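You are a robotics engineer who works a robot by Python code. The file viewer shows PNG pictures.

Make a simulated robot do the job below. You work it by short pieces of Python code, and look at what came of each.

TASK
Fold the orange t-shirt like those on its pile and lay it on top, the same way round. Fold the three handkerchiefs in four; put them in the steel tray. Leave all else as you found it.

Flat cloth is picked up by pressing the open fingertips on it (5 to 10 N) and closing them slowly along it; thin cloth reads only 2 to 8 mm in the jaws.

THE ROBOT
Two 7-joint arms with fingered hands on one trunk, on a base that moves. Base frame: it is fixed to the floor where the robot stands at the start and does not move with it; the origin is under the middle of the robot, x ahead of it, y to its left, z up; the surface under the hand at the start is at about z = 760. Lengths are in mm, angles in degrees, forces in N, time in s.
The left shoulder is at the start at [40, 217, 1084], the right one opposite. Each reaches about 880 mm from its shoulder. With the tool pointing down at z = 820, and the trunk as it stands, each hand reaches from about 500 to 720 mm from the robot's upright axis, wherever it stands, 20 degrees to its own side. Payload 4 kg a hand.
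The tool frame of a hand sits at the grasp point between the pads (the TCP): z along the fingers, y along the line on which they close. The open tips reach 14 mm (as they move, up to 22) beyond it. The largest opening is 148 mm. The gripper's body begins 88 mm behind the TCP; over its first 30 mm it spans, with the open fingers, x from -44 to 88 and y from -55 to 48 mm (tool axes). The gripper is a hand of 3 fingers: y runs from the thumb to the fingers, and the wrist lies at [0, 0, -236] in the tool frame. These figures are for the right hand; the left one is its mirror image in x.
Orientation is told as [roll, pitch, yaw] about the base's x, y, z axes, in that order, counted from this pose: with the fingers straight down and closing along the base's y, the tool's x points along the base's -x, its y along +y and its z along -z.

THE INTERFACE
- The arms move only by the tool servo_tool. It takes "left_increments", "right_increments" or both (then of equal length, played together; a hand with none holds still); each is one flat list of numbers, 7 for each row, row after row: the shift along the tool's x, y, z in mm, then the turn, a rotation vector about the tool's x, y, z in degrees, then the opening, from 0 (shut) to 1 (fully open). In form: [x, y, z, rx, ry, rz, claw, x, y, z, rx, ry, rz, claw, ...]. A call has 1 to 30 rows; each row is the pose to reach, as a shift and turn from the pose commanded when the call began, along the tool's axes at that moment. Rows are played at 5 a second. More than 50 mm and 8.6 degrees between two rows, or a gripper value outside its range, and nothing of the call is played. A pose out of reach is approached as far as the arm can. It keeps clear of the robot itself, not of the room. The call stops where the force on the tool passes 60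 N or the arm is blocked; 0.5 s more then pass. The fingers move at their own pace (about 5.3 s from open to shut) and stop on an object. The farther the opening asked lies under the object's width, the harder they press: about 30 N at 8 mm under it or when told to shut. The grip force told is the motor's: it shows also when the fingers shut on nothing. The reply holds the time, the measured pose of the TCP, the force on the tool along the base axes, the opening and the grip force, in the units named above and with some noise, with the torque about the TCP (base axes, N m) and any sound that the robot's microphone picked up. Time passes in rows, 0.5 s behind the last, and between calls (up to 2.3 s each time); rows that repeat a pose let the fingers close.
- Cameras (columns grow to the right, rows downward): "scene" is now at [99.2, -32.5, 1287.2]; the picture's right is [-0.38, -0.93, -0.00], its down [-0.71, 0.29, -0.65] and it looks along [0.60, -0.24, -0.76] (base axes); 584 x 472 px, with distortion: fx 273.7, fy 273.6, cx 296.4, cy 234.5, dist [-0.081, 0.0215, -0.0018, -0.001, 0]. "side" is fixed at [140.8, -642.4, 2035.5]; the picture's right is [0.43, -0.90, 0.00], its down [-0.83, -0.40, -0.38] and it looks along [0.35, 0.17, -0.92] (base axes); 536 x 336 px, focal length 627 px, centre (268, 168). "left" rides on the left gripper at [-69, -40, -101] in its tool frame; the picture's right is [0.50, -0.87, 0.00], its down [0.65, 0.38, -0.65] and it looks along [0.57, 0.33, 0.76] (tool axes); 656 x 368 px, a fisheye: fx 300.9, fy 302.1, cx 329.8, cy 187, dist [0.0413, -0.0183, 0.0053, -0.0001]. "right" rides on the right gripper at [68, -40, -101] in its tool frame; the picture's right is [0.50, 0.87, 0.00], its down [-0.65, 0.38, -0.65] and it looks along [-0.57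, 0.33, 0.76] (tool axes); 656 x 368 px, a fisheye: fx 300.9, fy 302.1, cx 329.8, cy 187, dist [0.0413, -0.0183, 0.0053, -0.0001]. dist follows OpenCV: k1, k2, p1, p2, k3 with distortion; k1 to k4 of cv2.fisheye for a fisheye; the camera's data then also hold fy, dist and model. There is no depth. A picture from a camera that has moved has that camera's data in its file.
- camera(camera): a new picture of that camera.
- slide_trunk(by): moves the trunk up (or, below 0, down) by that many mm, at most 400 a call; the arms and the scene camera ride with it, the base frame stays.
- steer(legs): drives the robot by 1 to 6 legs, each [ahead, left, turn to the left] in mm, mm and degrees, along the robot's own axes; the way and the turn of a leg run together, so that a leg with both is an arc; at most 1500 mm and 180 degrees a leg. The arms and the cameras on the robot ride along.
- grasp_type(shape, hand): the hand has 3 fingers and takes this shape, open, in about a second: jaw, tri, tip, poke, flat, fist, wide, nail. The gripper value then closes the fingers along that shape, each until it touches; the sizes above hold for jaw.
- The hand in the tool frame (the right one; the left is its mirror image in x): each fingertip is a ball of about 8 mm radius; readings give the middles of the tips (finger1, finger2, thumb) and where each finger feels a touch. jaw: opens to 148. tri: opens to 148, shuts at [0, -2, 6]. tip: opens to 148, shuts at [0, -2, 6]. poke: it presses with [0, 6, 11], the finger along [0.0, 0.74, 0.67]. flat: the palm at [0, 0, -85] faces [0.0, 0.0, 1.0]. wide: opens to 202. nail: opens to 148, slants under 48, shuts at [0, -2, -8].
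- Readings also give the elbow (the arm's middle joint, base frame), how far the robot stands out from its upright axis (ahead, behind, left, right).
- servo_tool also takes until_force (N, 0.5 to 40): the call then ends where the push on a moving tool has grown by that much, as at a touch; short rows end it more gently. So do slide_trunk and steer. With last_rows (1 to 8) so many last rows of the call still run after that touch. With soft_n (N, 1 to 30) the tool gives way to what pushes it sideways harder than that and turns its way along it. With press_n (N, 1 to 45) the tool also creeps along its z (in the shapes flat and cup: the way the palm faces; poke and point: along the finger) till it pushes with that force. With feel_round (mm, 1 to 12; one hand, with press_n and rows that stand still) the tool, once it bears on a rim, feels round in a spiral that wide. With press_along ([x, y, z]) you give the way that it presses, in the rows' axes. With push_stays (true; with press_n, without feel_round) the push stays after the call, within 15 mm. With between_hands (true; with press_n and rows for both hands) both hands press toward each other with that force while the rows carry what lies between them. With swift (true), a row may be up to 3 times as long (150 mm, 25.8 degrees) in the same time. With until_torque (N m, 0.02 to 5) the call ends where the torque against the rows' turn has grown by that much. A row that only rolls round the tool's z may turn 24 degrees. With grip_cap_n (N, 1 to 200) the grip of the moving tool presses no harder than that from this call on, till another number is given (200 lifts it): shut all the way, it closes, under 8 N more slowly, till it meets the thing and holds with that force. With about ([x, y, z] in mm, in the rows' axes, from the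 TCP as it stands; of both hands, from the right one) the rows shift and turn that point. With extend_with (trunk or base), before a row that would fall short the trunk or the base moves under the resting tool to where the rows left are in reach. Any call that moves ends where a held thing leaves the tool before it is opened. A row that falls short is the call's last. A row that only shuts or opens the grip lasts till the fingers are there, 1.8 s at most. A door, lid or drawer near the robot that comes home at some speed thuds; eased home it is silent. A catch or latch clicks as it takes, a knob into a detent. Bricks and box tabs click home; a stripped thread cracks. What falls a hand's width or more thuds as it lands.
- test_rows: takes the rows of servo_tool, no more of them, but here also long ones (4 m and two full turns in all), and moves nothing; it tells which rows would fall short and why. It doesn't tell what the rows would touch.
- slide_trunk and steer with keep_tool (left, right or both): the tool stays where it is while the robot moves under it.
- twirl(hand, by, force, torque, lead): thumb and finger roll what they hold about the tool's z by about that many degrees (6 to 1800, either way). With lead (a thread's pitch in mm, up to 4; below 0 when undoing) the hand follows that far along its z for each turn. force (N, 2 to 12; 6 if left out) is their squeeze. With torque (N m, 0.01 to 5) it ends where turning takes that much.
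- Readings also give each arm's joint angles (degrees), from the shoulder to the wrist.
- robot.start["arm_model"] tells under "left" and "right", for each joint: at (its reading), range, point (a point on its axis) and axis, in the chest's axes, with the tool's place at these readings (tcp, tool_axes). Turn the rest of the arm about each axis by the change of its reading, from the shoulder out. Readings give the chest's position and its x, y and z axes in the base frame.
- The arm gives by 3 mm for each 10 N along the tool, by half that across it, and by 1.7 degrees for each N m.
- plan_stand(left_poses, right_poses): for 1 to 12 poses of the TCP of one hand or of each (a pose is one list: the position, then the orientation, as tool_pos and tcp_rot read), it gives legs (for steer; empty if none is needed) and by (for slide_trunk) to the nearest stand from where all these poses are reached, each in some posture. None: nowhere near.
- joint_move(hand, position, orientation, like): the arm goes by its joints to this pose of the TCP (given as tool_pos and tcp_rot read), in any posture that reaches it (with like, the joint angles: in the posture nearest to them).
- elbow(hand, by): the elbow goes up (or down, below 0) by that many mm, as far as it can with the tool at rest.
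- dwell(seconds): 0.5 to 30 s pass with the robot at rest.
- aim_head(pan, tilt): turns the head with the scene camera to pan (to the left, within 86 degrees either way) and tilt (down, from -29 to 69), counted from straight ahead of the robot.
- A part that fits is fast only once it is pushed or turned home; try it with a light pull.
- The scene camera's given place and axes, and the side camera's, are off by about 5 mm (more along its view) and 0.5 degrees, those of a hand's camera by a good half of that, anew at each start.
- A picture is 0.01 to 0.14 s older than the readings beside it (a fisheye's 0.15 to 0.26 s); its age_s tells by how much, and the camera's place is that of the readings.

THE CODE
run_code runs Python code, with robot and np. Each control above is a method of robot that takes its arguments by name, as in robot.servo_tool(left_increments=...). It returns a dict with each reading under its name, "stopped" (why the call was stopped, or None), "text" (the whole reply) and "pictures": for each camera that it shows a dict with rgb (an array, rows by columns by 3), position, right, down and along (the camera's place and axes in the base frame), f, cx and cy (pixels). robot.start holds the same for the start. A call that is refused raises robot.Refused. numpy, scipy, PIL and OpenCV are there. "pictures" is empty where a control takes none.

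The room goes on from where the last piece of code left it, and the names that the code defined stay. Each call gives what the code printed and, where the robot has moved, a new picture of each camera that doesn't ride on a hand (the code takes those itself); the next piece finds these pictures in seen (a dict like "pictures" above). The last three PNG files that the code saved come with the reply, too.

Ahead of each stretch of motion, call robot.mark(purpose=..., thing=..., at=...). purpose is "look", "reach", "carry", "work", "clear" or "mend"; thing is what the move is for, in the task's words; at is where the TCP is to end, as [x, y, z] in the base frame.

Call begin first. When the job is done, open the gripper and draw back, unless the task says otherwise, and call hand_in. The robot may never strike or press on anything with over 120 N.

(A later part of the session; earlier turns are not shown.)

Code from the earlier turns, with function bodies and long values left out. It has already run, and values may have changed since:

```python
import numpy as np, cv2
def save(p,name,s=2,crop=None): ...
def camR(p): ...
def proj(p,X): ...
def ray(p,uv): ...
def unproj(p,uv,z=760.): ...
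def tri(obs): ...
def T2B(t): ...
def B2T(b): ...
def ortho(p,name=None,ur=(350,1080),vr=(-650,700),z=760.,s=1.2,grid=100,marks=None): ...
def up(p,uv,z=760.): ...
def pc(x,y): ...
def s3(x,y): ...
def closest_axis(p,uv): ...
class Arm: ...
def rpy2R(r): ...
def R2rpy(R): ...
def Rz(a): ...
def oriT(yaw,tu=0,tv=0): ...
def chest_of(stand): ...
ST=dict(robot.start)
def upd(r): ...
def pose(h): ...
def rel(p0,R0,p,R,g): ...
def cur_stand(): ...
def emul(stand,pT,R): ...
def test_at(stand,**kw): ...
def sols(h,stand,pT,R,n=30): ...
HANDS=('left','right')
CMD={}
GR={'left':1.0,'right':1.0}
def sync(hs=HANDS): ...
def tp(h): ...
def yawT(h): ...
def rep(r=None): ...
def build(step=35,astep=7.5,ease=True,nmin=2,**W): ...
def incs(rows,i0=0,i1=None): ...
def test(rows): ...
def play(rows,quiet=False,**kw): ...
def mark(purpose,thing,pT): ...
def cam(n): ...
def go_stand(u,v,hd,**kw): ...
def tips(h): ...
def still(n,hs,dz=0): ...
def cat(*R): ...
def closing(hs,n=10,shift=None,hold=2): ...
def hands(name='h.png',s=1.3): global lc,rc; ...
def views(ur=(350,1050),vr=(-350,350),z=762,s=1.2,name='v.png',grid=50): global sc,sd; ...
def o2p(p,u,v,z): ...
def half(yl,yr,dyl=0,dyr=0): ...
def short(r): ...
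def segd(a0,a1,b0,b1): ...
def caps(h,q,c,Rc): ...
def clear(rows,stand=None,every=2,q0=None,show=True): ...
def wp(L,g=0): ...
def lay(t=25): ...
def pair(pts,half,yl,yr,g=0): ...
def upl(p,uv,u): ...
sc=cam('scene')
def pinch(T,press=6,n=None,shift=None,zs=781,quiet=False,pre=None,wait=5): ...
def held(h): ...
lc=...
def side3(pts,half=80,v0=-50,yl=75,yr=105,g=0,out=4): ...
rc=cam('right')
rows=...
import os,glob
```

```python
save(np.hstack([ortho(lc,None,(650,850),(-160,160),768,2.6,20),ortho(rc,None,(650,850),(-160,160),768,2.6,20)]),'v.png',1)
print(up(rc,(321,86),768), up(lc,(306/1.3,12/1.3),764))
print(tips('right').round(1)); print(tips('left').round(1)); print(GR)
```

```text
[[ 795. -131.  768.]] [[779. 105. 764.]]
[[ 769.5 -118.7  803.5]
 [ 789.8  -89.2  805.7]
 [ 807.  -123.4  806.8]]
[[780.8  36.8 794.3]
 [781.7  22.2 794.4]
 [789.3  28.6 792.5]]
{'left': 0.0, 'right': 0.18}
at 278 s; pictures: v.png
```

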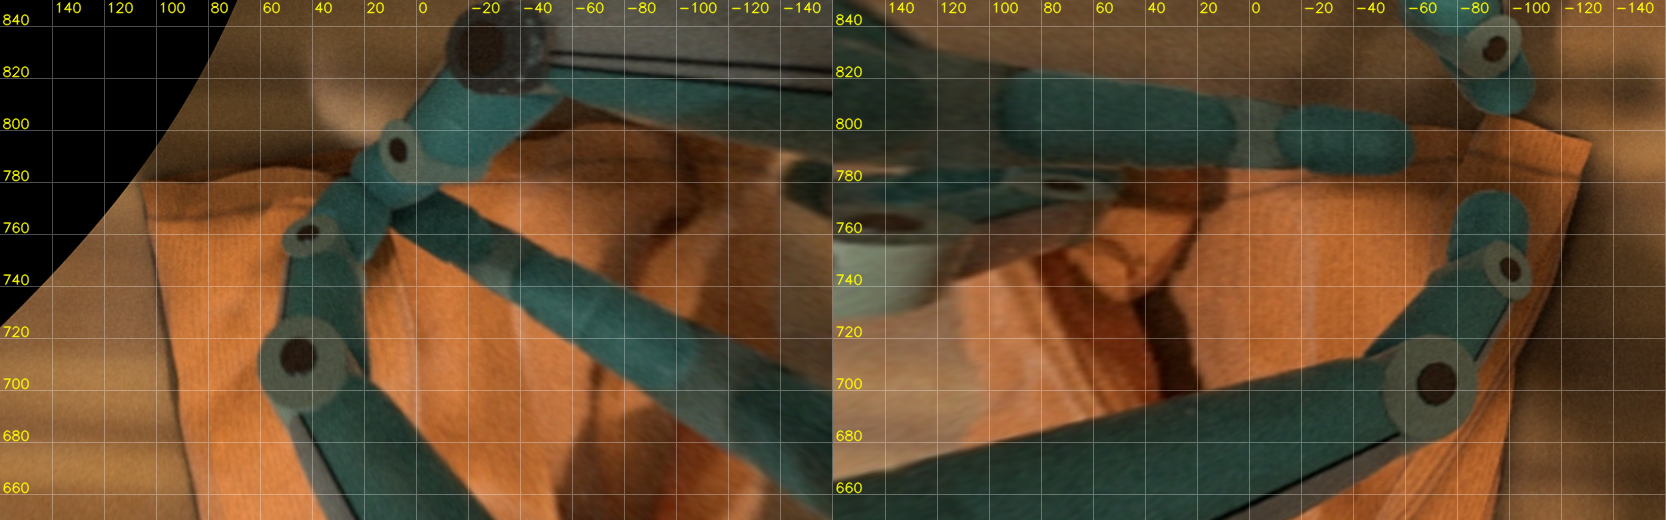

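```python
sync()
mark('reach','orange t-shirt',(785,-120,776))
R0=CMD['right'][1]; 
W=dict(left=[([783,27,788],oriT(90),0.0),([783,24,788],oriT(90),0.17),([780,35,815],oriT(97),0.18),([768,120,828],oriT(125),0.18),([764,155,828],oriT(138),0.18)],
       right=[([788,-112,811],R0,0.17),([787,-116,808],R0,0.15),([786,-119,802],oriT(50,2),0.14),([785,-120,790],oriT(47),0.14),([785,-120,784],oriT(46),0.14)])
rows=build(step=25,**W); clear(rows); ok=test(rows)
if ok:
    r=play(rows)
    r=pinch({'right':(785,-120,46,781)},press=6)
    print(held('right'))
    hands()
```

```text
clearance (5, 2, 'wrist', 'wrist') ik err 0.3 {'left': [94, 24, -103, 61, -112, 99, 54], 'right': [86, 5, -96, 41, -118, 99, 50]}
test 13 rows: every row is in reach
  | left joints allow a turn about the tool's z of: [220.0, -140.0]
  | right joints allow a turn about the tool's z of: [130.0, -220.0]
L T [763.4 154.8 828.4] yaw 137.9 zT [ 0.  0. -1.] F [-0.1  0.1  0. ] w 26.4 gf 0.0 q [94, 25, -102, 64, -112, 98, 55]
R T [ 784.9 -119.9  784.1] yaw 46.3 zT [ 0.  0. -1.] F [ 0.6 -0.7 -0.9] w 22.2 gf 0.1 q [87, 6, -96, 44, -118, 99, 52]
t 282.9 stand [ 137.7  -48.2    0.  1080.6]
  | left_mean force: [0.04, 0.26, -0.17]
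  | right_mean force: [0.24, -0.99, 5.16]
  | right joints allow a turn about the tool's z of: [130.0, -220.0]
L T [763.1 154.9 828.5] yaw 137.9 zT [ 0.  0. -1.] F [-0.   0.3 -0.2] w 26.4 gf 0.1 q [94, 25, -102, 63, -112, 98, 55]
R T [ 785.5 -119.4  772.6] yaw 46.3 zT [ 0.  0. -1.] F [ 0.9 -0.9  5.6] w 14.9 gf 30.1 q [86, 5, -96, 42, -118, 98, 51]
t 287.1 stand [ 137.7  -48.2    0.  1080.6]
True
at 287 s; pictures: scene, side, h.png
```

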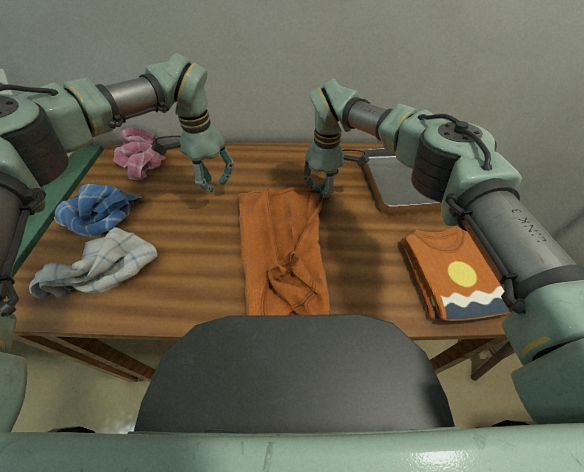

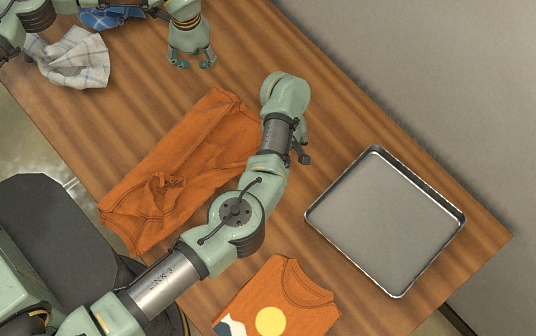

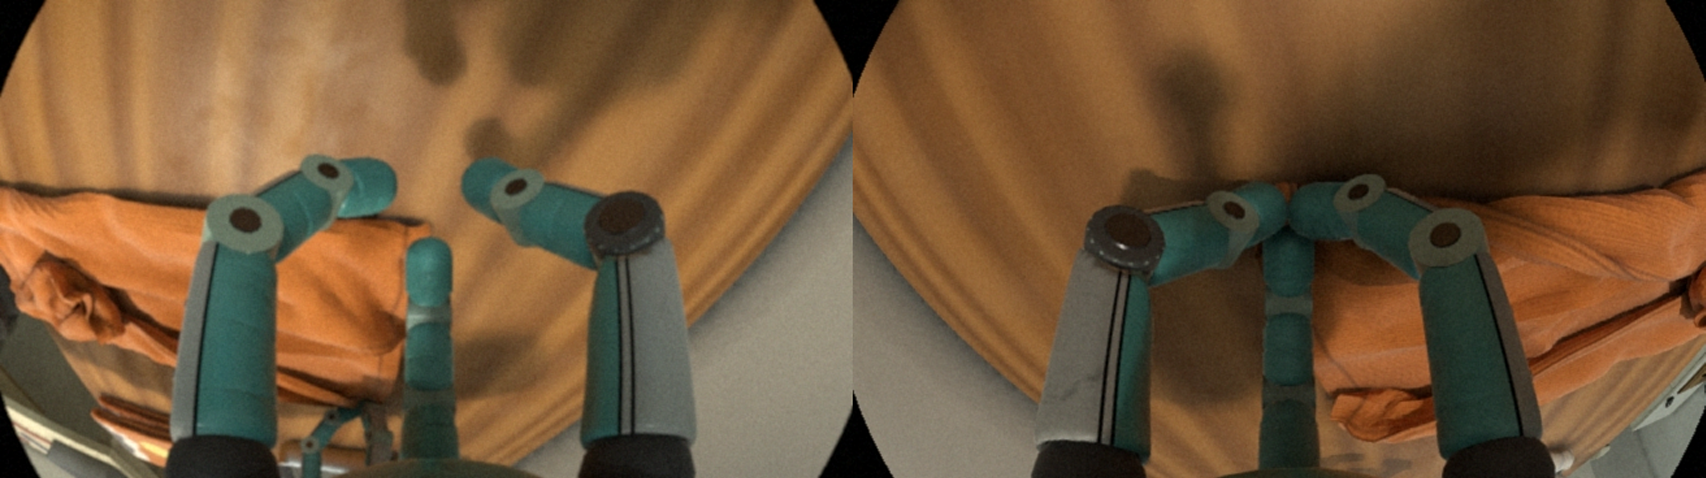

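```python
mark('work','orange t-shirt',(797,-15,798))
W=dict(right=[([790,-108,797],oriT(48),0),([796,-72,822],oriT(55),0),([798,-38,815],oriT(62),0),([798,-15,798],oriT(66),0)])
rows=build(step=18,**W); clear(rows); ok=test(rows)
if ok:
    r=play(rows); views((350,950),(-300,300),765,1.4); hands()
```

```text
clearance (45, 9, 'wrist', 'wrist') ik err 21.2 {'left': [94, 25, -102, 63, -112, 98, 55], 'right': [92, -16, -136, 18, -71, 92, 25]}
test 10 rows: right hand would fall short: row 6, 7, 8, 9, 10 (row 6: the arm is stretched; short by 6.0 mm and 1.0 degrees; no clear posture reaches the last pose from here; it does with the base 100.0 mm ahead and 0.0 to the left; it does with the tool turned by [-22.0, -20.0, 0.0] degrees about the base axes; with extend_with the robot looks for a place from which the rows are in reach)
at 287 s; pictures: scene, side
```

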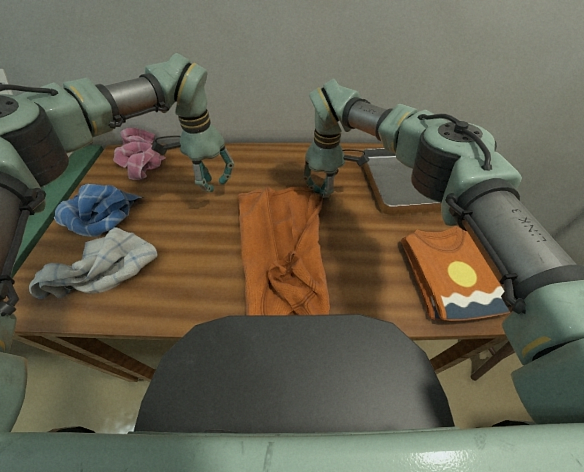

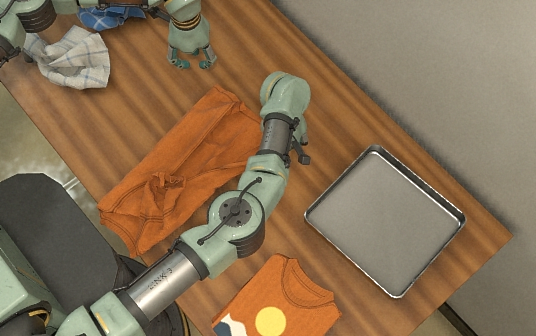

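```python
W=dict(right=[([790,-108,797],oriT(48,3,0),0),([796,-72,822],oriT(55,8,4),0),([798,-38,815],oriT(62,10,8),0),([798,-15,798],oriT(66,10,10),0)])
rows=build(step=18,**W); clear(rows); ok=test(rows)
if ok:
    r=play(rows); views((350,950),(-300,300),765,1.4); hands()
```

```text
clearance (77, 9, 'palm', 'palm') ik err 0.2 {'left': [94, 25, -102, 63, -112, 98, 55], 'right': [85, 1, -91, 46, -118, 85, 45]}
test 10 rows: every row is in reach
  | right joints allow a turn about the tool's z of: [130.0, -220.0]
L T [763.4 154.9 828.4] yaw 137.9 zT [ 0.  0. -1.] F [-0.3  0.3 -0.5] w 26.4 gf 0.1 q [94, 25, -102, 64, -112, 98, 55]
R T [797.1 -15.4 797.2] yaw 65.2 zT [ 0.17  0.17 -0.97] F [-0.5 -1.9 -1.7] w 14.8 gf 29.6 q [85, 2, -91, 49, -118, 85, 48]
t 289.6 stand [ 137.7  -48.2    0.  1080.6]
at 290 s; pictures: scene, side, v.png, h.png
```

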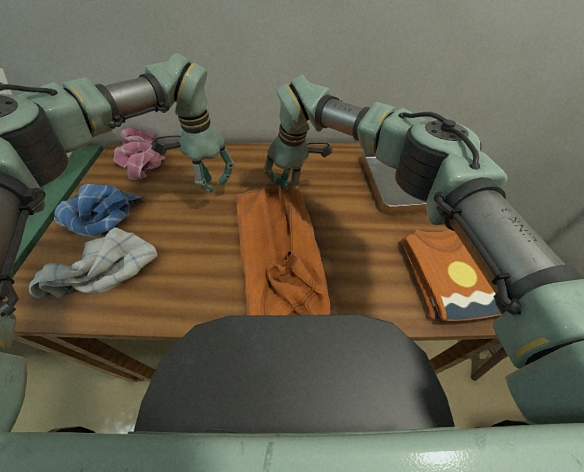

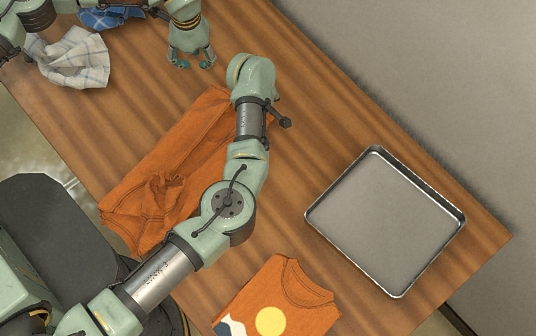

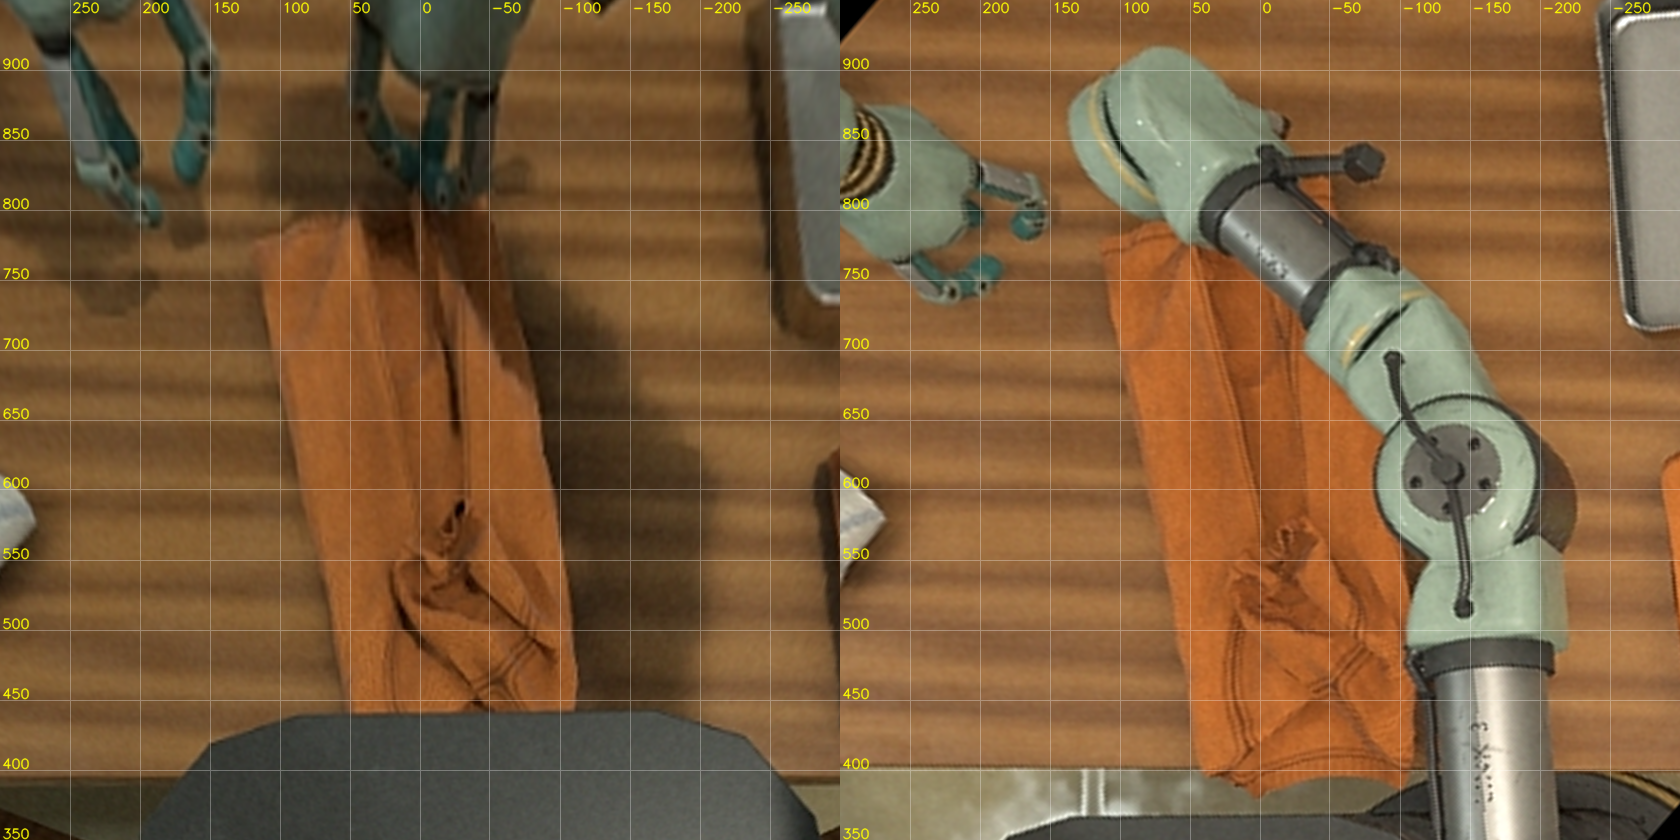

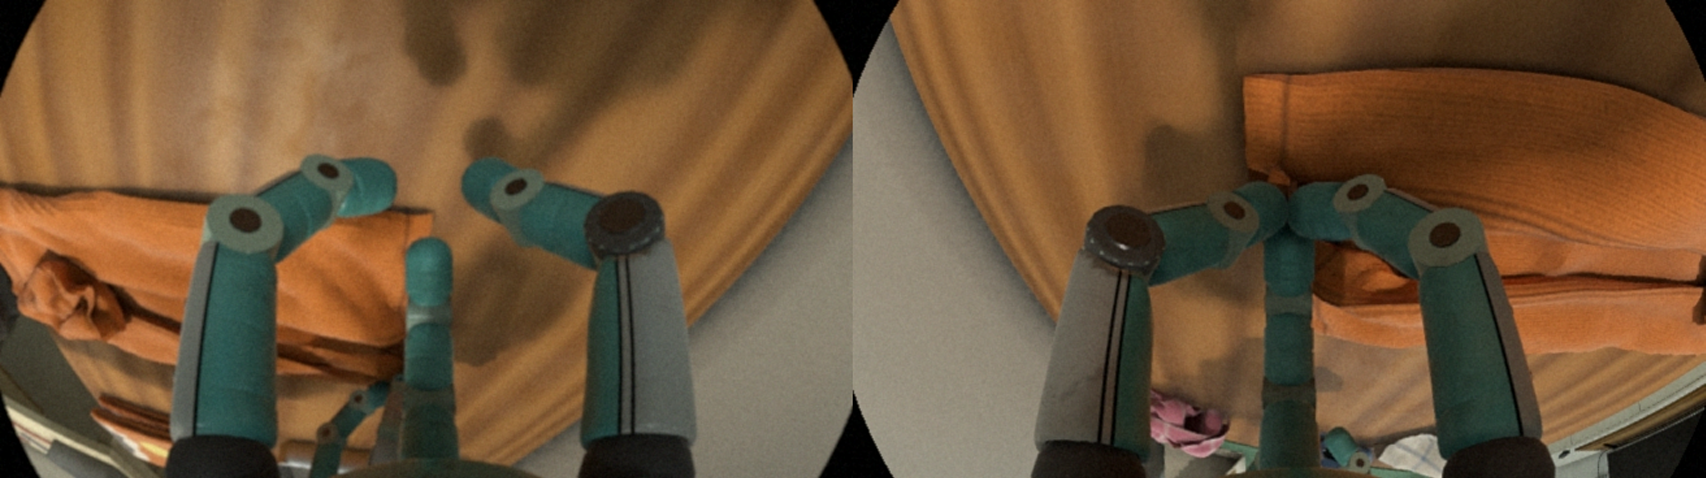

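```python
mark('reach','orange t-shirt',(797,-42,808))
W=dict(right=[([798,-9,789],oriT(66,10,10),0),([798,-5,789],oriT(66,10,10),0.16),([798,-12,810],oriT(62,10,9),0.17),([797,-42,810],oriT(55,8,4),0.17)],
       left=[([764,150,826],oriT(138),0.18),([765,140,823],oriT(138),0.18),([766,125,818],oriT(139,1,-1),0.17),([768,103,810],oriT(140,2,-3),0.17)])
rows=build(step=20,**W); clear(rows); ok=test(rows)
if ok:
    r=play(rows); views((350,950),(-300,300),765,1.4); hands()
    save(np.hstack([ortho(lc,None,(650,850),(-160,160),768,2.6,20),ortho(rc,None,(650,850),(-160,160),768,2.6,20)]),'o.png',1)
```

```text
clearance (38, 8, 'wrist', 'wrist') ik err 0.4 {'left': [91, 20, -100, 62, -112, 94, 62], 'right': [88, 0, -94, 44, -119, 92, 52]}
test 9 rows: every row is in reach
  | left joints allow a turn about the tool's z of: [230.0, -130.0]
  | right joints allow a turn about the tool's z of: [130.0, -220.0]
L T [766.7 103.3 810.2] yaw 139.9 zT [ 0.03 -0.05 -1.  ] F [-0.7  0.6  0.4] w 25.7 gf 0.0 q [91, 21, -100, 64, -112, 94, 63]
R T [796.7 -42.2 809.8] yaw 54.5 zT [ 0.14  0.07 -0.99] F [ 0.1 -1.4 -1.1] w 24.7 gf 0.0 q [88, 1, -94, 46, -119, 92, 54]
t 291.9 stand [ 137.7  -48.2    0.  1080.6]
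at 292 s; pictures: scene, side, v.png, h.png, o.png
```

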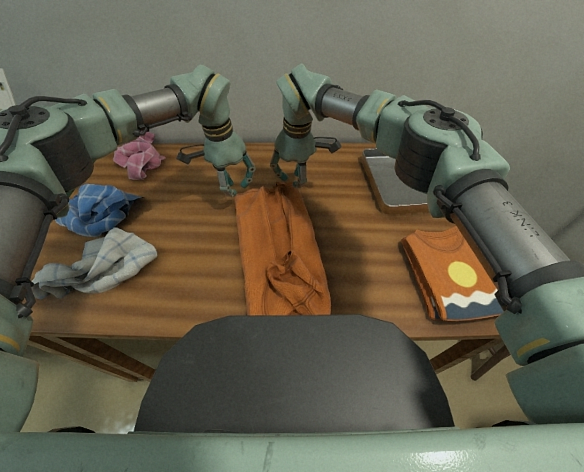

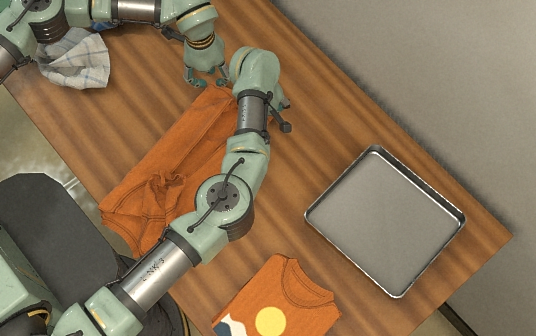

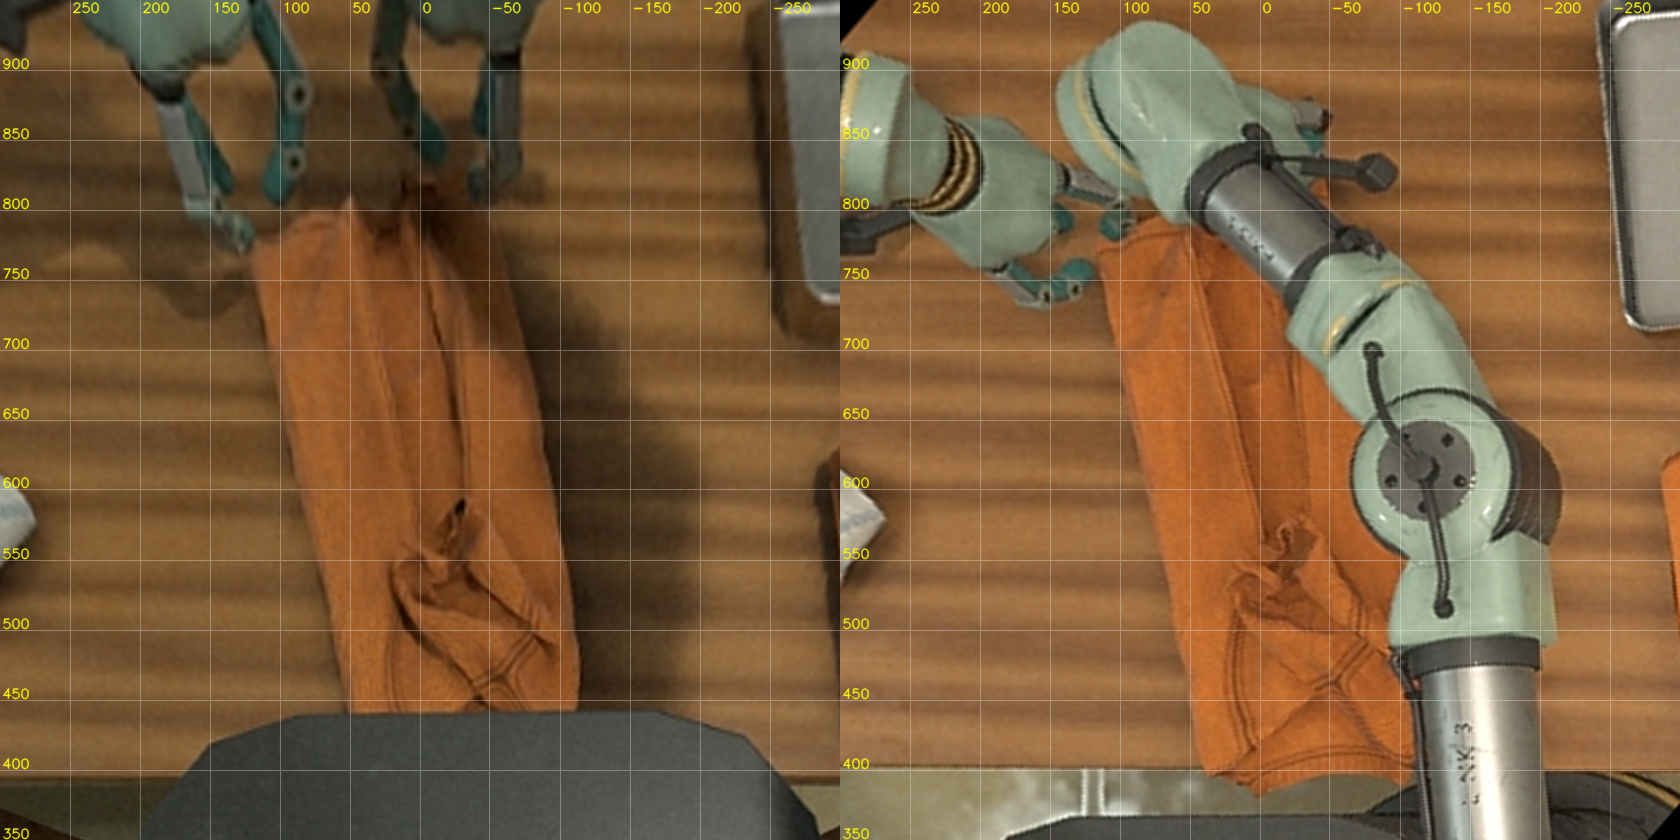

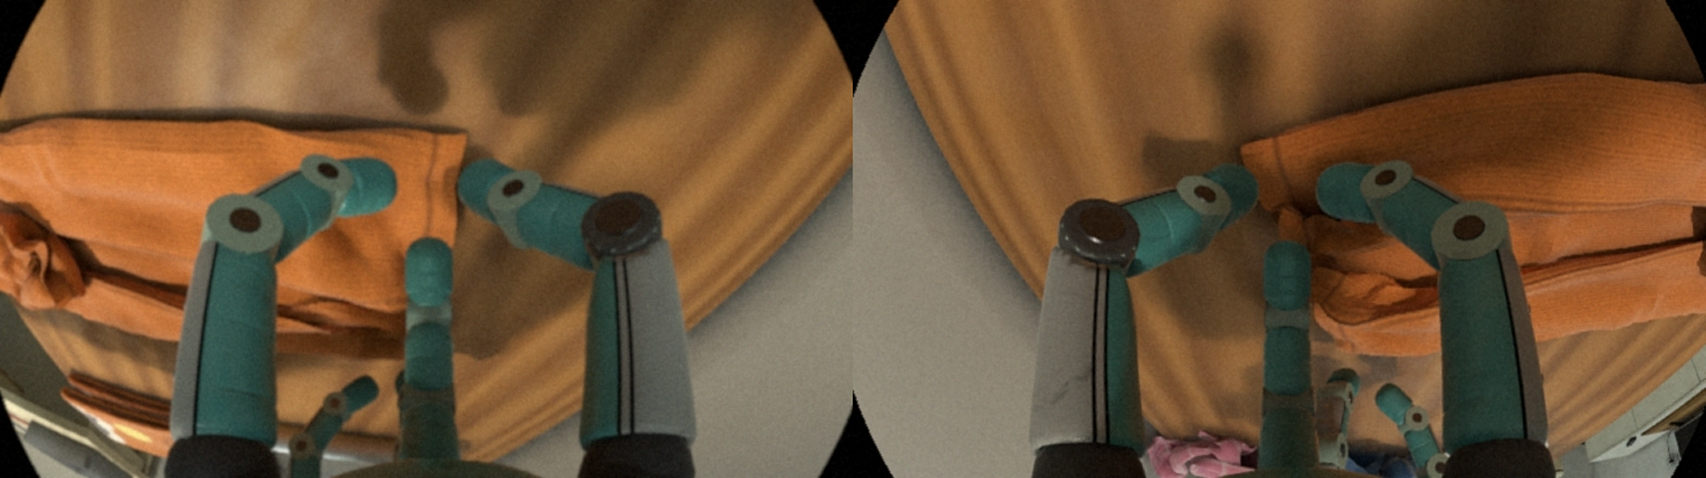

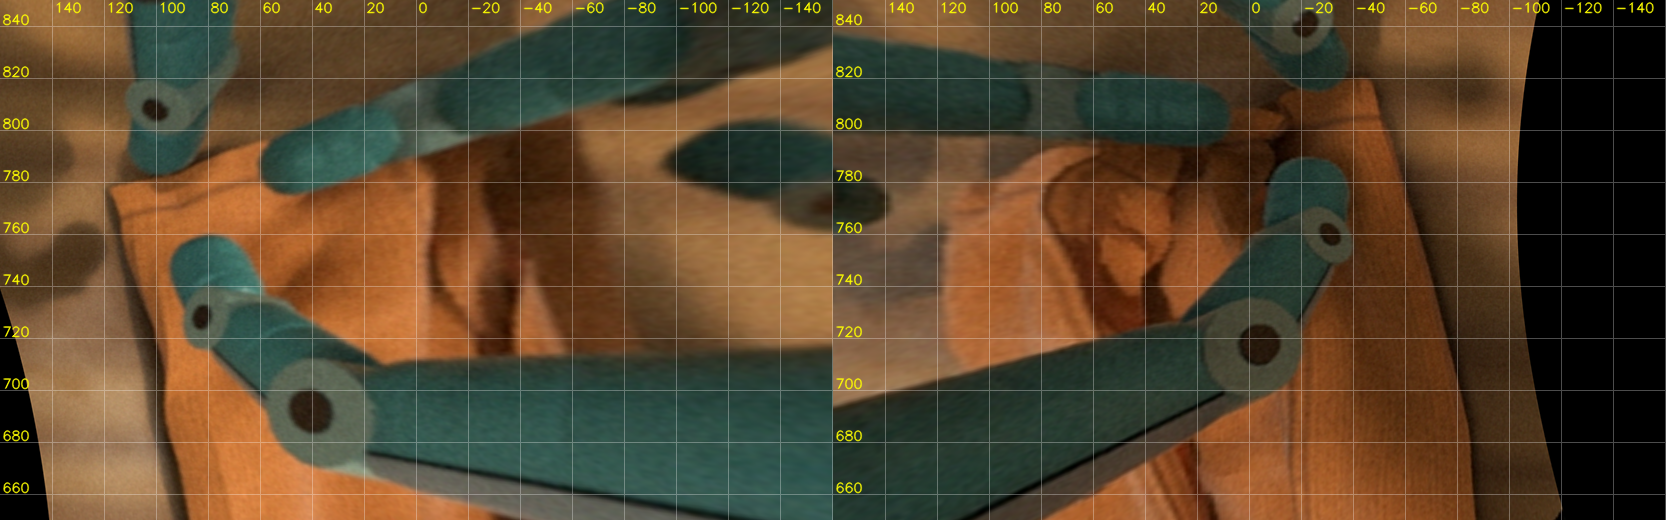

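```python
mark('reach','orange t-shirt',(803,-35,777))
for tu,tv in [(3,1),(4,2),(5,3),(6,3),(7,4)]:
    rows=build(step=16,left=[([767,102,781],oriT(144),0.17)],right=[([803,-35,781],oriT(56,tu,tv),0.17)])
    print(tu,tv); clear(rows)
    if test(rows): break
r=pinch({'left':(767,102,144,782),'right':(803,-35,56,782,tu,tv)},press=6)
print(held('left'),held('right')); hands()
```

```text
3 1
clearance (9, 3, 'wrist', 'wrist') ik err 5.9 {'left': [89, 17, -101, 57, -113, 95, 65], 'right': [84, -16, -97, 7, -114, 96, 29]}
test 4 rows: right hand would fall short: row 4 (row 4: the arm is stretched; short by 5.0 mm and 1.0 degrees; no clear posture reaches the last pose from here; it does with the base 100.0 mm ahead and 0.0 to the left; it does with the tool turned by [-3.0, -15.0, 0.0] degrees about the base axes; with extend_with the robot looks for a place from which the rows are in reach)
4 2
clearance (11, 3, 'wrist', 'wrist') ik err 1.5 {'left': [89, 17, -101, 57, -113, 95, 65], 'right': [84, -15, -96, 11, -115, 95, 31]}
test 4 rows: every row is in reach
  | right hand out of reach, approached as far as the arm can: row 2 (row 2: the arm is stretched; short by 1.0 mm and 0.0 degrees)
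  | left joints allow a turn about the tool's z of: [240.0, -110.0]
  | right joints allow a turn about the tool's z of: [0.0, -10.0]
L T [766.2 101.8 776.7] yaw 144.0 zT [-0.  0. -1.] F [-1.  0.  5.] w 26.2 gf 0.0 q [88, 18, -102, 58, -114, 95, 66]
R T [802.4 -34.4 778.4] yaw 55.8 zT [ 0.07  0.03 -1.  ] F [ 2.4 -0.9  4.3] w 25.0 gf 0.1 q [84, -18, -105, 5, -106, 94, 28]
t 295.1 stand [ 137.7  -48.2    0.  1080.4]
False False
at 295 s; pictures: scene, side, h.png
```

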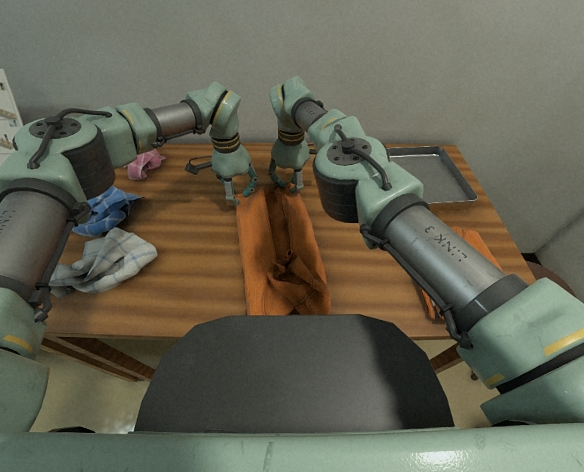

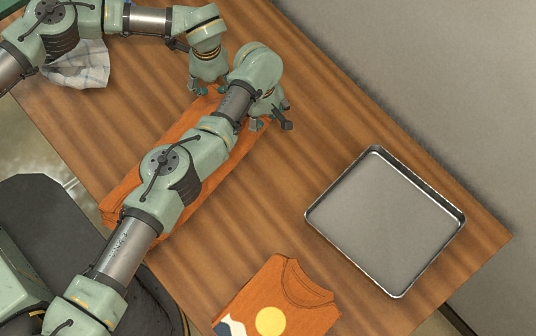

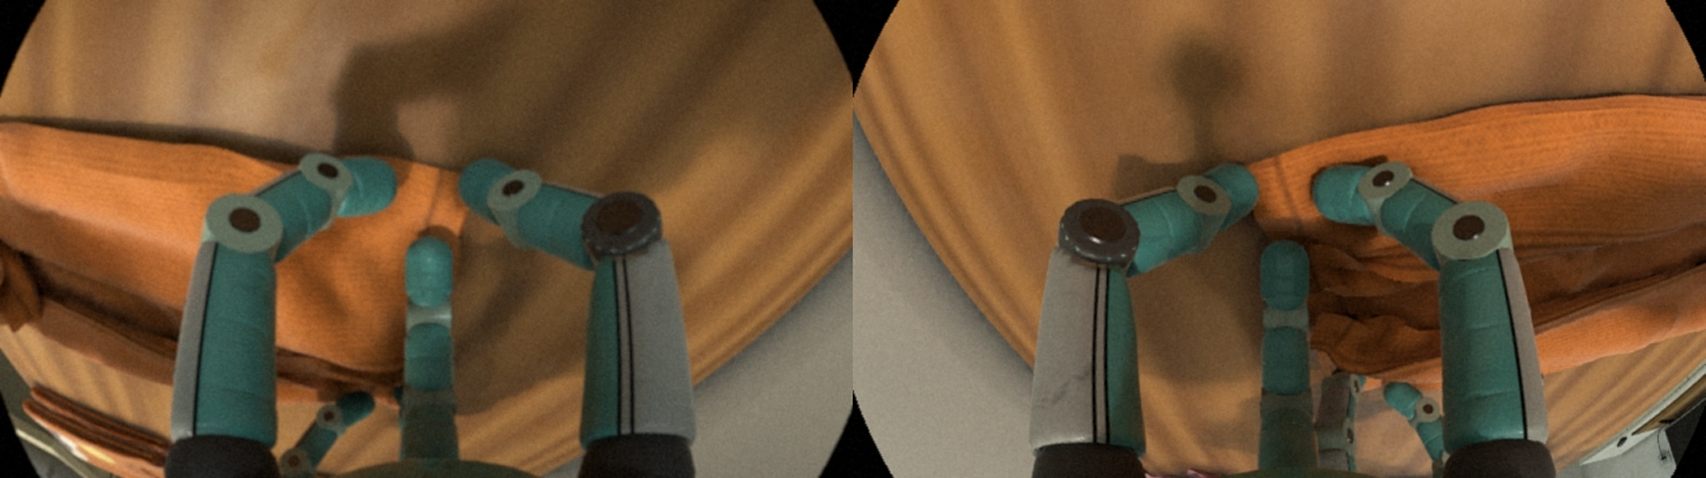

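```python
GR['left']=GR['right']=0.17
sync()
n=6
L=[(CMD['left'][0]+[0,0,-2],CMD['left'][1],g) for g in [0.17,0.17,0.17]+[0.17*max(0,1-(i+1)/5) for i in range(6)]]
pR=T2B([802,-34.5,776.5]); Rr=[oriT(56,5.5,3),oriT(56,6.5,3.5)]+[oriT(56,6.5,3.5)]*7
R_=[(pR+T2B([-0.4*max(0,i-2),0,0]),Rr[i],L[i][2]) for i in range(9)]
rows=dict(left=L,right=R_)
print(test(rows))
r=play(rows,press_n=6)
for h in HANDS: CMD[h]=(CMD[h][0]-[0,0,0.45*max(0,ST[h+'_wrist_force'][2])],CMD[h][1])
print(held('left'),held('right')); hands()
```

```text
test 9 rows: every row is in reach
True
  | right hand out of reach, approached as far as the arm can: row 1 (row 1: joint 4 at its end (1 is at the shoulder); short by 1.0 mm and 1.0 degrees)
  | left joints allow a turn about the tool's z of: [240.0, -110.0]
  | right joints allow a turn about the tool's z of: [140.0, -190.0]
L T [766.5 101.8 776.7] yaw 144.1 zT [-0. -0. -1.] F [-0.3 -0.1  8.7] w 25.3 gf 0.1 q [88, 18, -101, 58, -114, 95, 65]
R T [803.  -34.6 778.5] yaw 55.8 zT [ 0.08  0.04 -1.  ] F [ 2.4 -1.   6.9] w 24.8 gf 0.1 q [84, -19, -104, 1, -105, 94, 26]
t 296.3 stand [ 137.7  -48.2    0.  1080.3]
False False
at 296 s; pictures: scene, side, h.png
```

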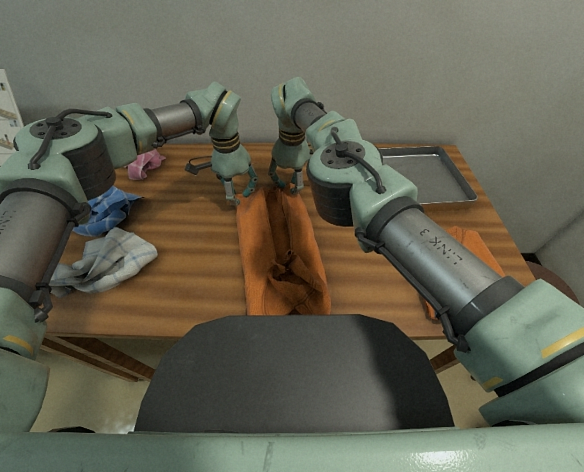

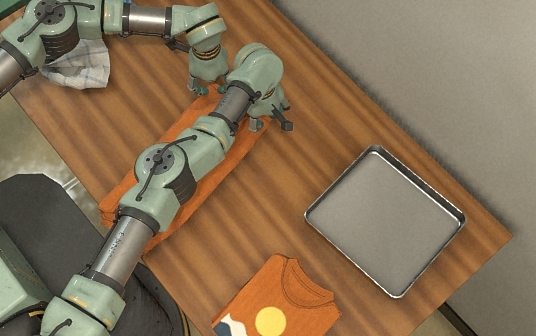

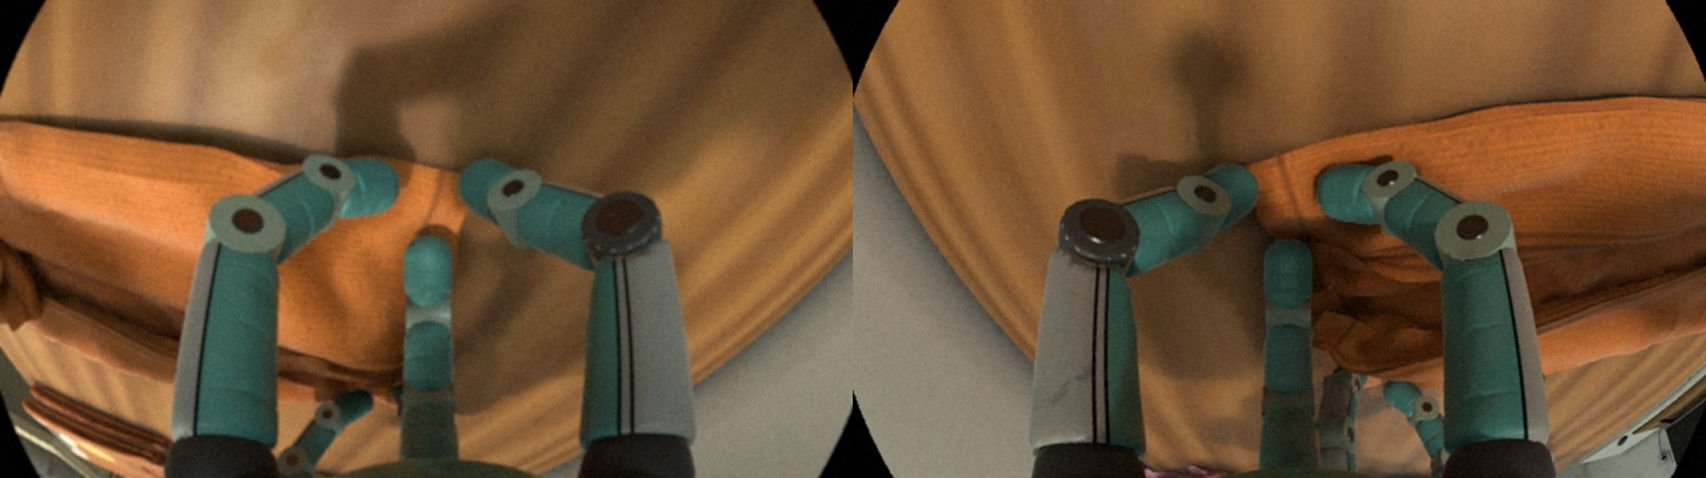

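```python
GR['left']=GR['right']=0.17
gs=[0.17,0.17]+[0.17*max(0,1-(i+1)/5) for i in range(7)]
L=[(CMD['left'][0]+[0,0,0.7],CMD['left'][1],g) for g in gs]
pR=T2B([801.5,-35,775.5]); Rr=[oriT(56,6.5,3.2),oriT(56,7.5,3.8)]+[oriT(56,7.5,3.8)]*7
R_=[(pR+T2B([-0.3*max(0,i-2),0,0])+[0,0,-min(1.5,0.4*max(0,i-2))],Rr[i],gs[i]) for i in range(9)]
rows=dict(left=L,right=R_)
r=play(rows)
print(held('left'),held('right')); hands()
```

```text
| left joints allow a turn about the tool's z of: [240.0, -110.0]
  | right joints allow a turn about the tool's z of: [130.0, -220.0]
L T [765.7 102.  774.1] yaw 144.0 zT [-0.  0. -1.] F [-0.8  0.5  2.9] w 14.6 gf 30.1 q [88, 18, -101, 58, -114, 94, 66]
R T [797.  -36.  775.4] yaw 55.8 zT [ 0.14  0.07 -0.99] F [ 1.2 -1.1  2.7] w 15.0 gf 29.5 q [76, -3, -66, 42, -154, 104, 42]
t 300.6 stand [ 137.7  -48.2    0.  1080.4]
True True
at 301 s; pictures: scene, side, h.png
```

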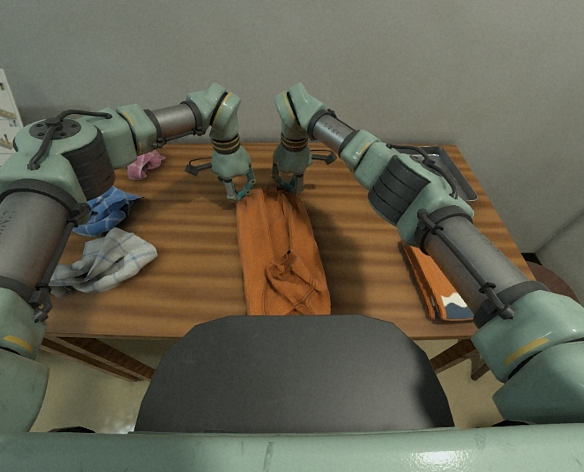

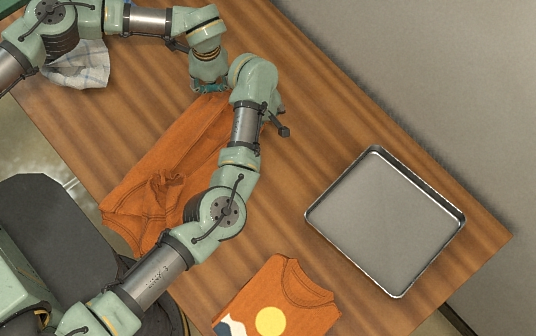

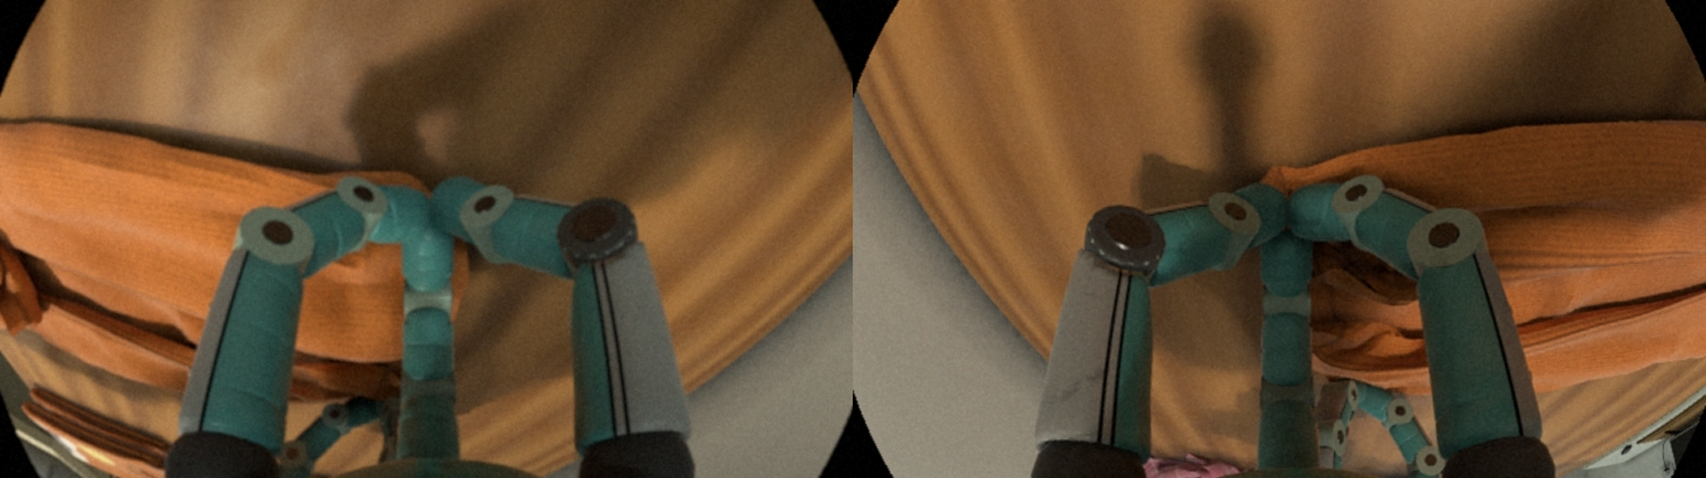

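```python
A=np.array([np.cos(np.radians(10)),np.sin(np.radians(10))]); Nn=np.array([-A[1],A[0]])
def st(s,t,z): p=s*A+t*Nn; return [p[0],p[1],z]
def hp(s,z,half,t0=-103,yl=144,yr=56,tl=0,tr=0,g=0):
    return (st(s,t0+half,z),oriT(yl,tl,-2),g),(st(s,t0-half,z),oriT(yr,tr,3),g)
pts=[hp(764,800,71,tl=2,tr=9),hp(715,842,73,tl=4,tr=8),hp(640,910,75,tl=5,tr=6)]
mark('work','orange t-shirt',st(640,-103-75,910))
rows=build(step=24,left=[p[0] for p in pts],right=[p[1] for p in pts]); clear(rows); ok=test(rows)
e=hp(403,792,76,t0=-102)
print(short(test_at((32,-66,0,1080),left=[hp(530,910,75)[0][:2],e[0][:2]],right=[hp(530,910,75)[1][:2],e[1][:2]])))
if ok:
    r=play(rows); print(held('left'),held('right')); hands(); sc=cam('scene'); save(sc,'s.png',3,(150,80,420,340))
```

```text
clearance (19, 0, 'wrist', 'wrist') ik err 0.1 {'left': [102, 32, -96, 104, -116, 102, 93], 'right': [84, 14, -68, 91, -151, 134, 58]}
test 11 rows: every row is in reach
every row is in reach
  | left joints allow a turn about the tool's z of: [270.0, -110.0]
  | right joints allow a turn about the tool's z of: [120.0, -250.0]
L T [634.1  83.5 908.9] yaw 144.0 zT [ 0.09 -0.03 -1.  ] F [-0.4  0.1  0.1] w 14.6 gf 30.0 q [102, 33, -96, 105, -116, 103, 94]
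R T [657.7 -65.5 908.9] yaw 55.7 zT [ 0.11  0.05 -0.99] F [ 1.  -1.4 -1.8] w 14.8 gf 30.0 q [90, 16, -78, 93, -136, 121, 69]
t 304.0 stand [ 137.7  -48.2    0.  1080.7]
True True
at 304 s; pictures: scene, side, h.png, s.png
```

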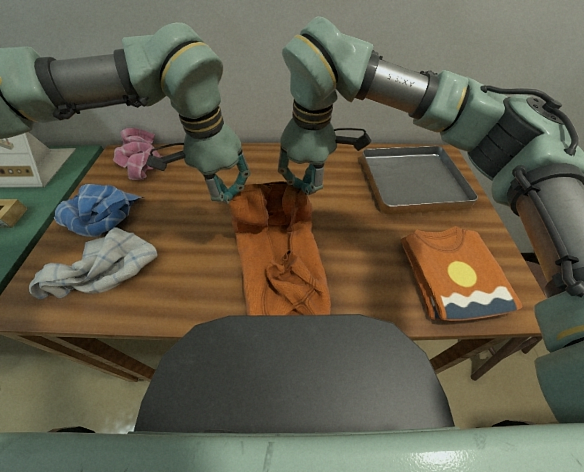

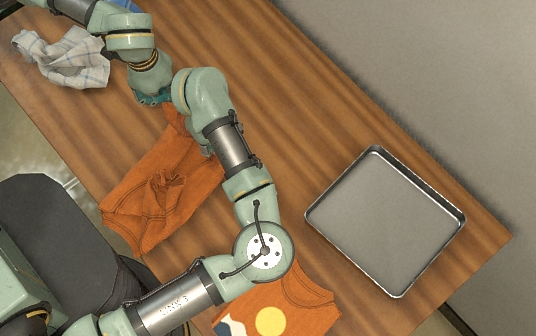

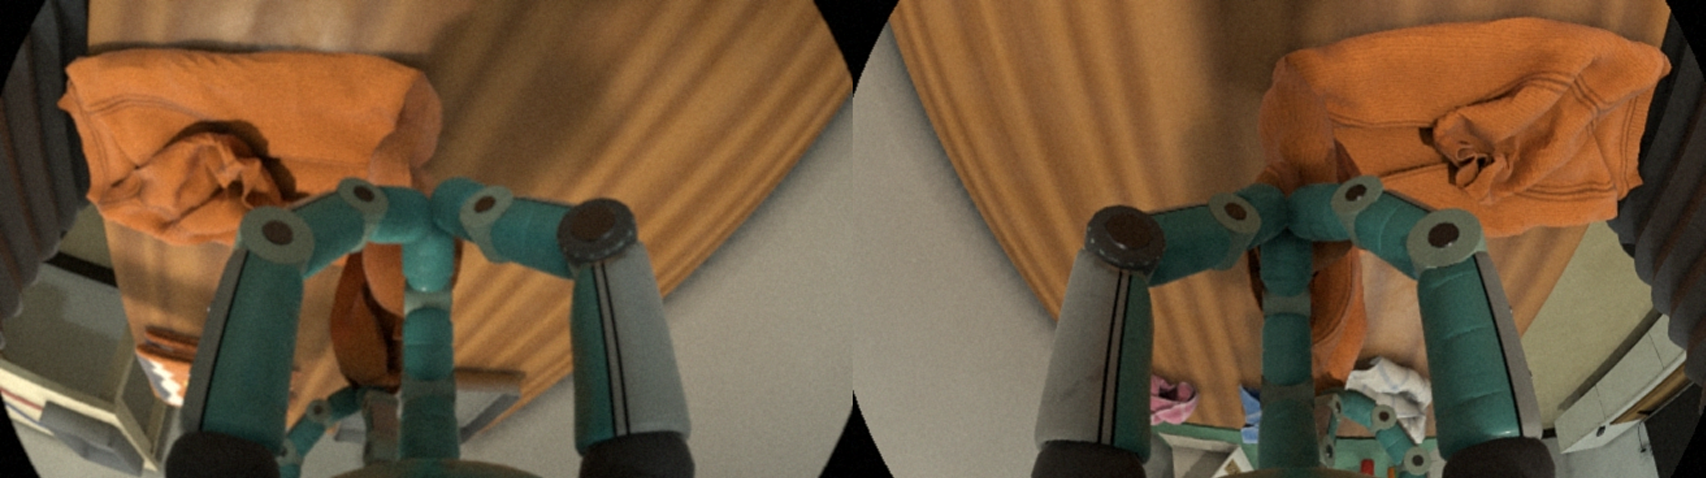

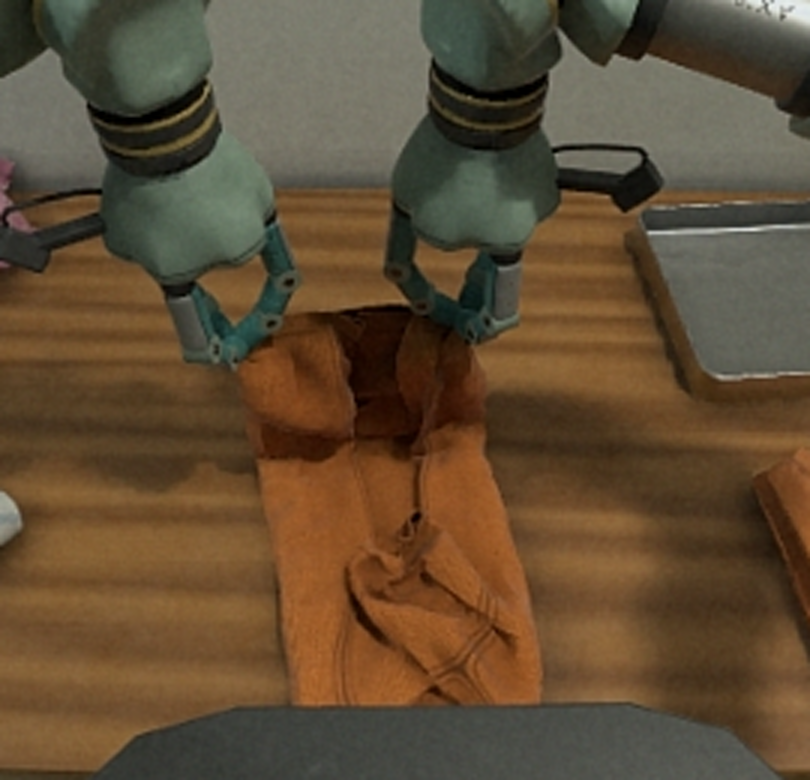

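```python
mark('work','orange t-shirt',st(425,-102-79,808))
r=go_stand(36,-66,0)
s_now=np.dot(A,(tp('left')[:2]+tp('right')[:2])/2); print(s_now)
pts=[hp(490,872,78,tl=4,tr=4),hp(450,833,79,t0=-102,tl=2,tr=2),hp(425,810,79,t0=-102)]
rows=build(step=22,left=[p[0] for p in pts],right=[p[1] for p in pts]); clear(rows); ok=test(rows)
if ok:
    r=play(rows); print(held('left'),held('right')); hands(); views((330,750),(-220,200),770,2)
```

```text
L T [531.6  66.1 909.1] yaw 144.1 zT [ 0.09 -0.03 -1.  ] F [-0.3  0.5 -0.1] w 14.6 gf 30.1 q [102, 33, -96, 105, -116, 103, 94]
R T [555.5 -82.4 908.8] yaw 55.8 zT [ 0.11  0.05 -0.99] F [ 0.5 -1.1 -1. ] w 14.8 gf 29.9 q [90, 16, -78, 93, -136, 121, 69]
t 306.1 stand [  32.6  -66.9    0.2 1080.7]
533.8936336900316
clearance (34, 0, 'wrist', 'wrist') ik err 0.1 {'left': [90, 34, -97, 124, -124, 98, 114], 'right': [76, 23, -79, 114, -140, 119, 83]}
test 9 rows: every row is in reach
  | left joints allow a turn about the tool's z of: [300.0, -90.0]
  | right joints allow a turn about the tool's z of: [110.0, -270.0]
L T [422.1  51.  810. ] yaw 144.2 zT [-0.   -0.03 -1.  ] F [-0.   0.1  0.6] w 14.6 gf 29.5 q [90, 34, -97, 125, -125, 99, 115]
R T [ 449.6 -104.9  810. ] yaw 56.0 zT [-0.    0.05 -1.  ] F [ 0.6 -0.7 -1. ] w 14.8 gf 30.6 q [77, 23, -80, 115, -140, 119, 84]
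t 308.6 stand [  32.6  -66.9    0.2 1080.7]
True True
at 311 s; pictures: scene, side, h.png, v.png
```

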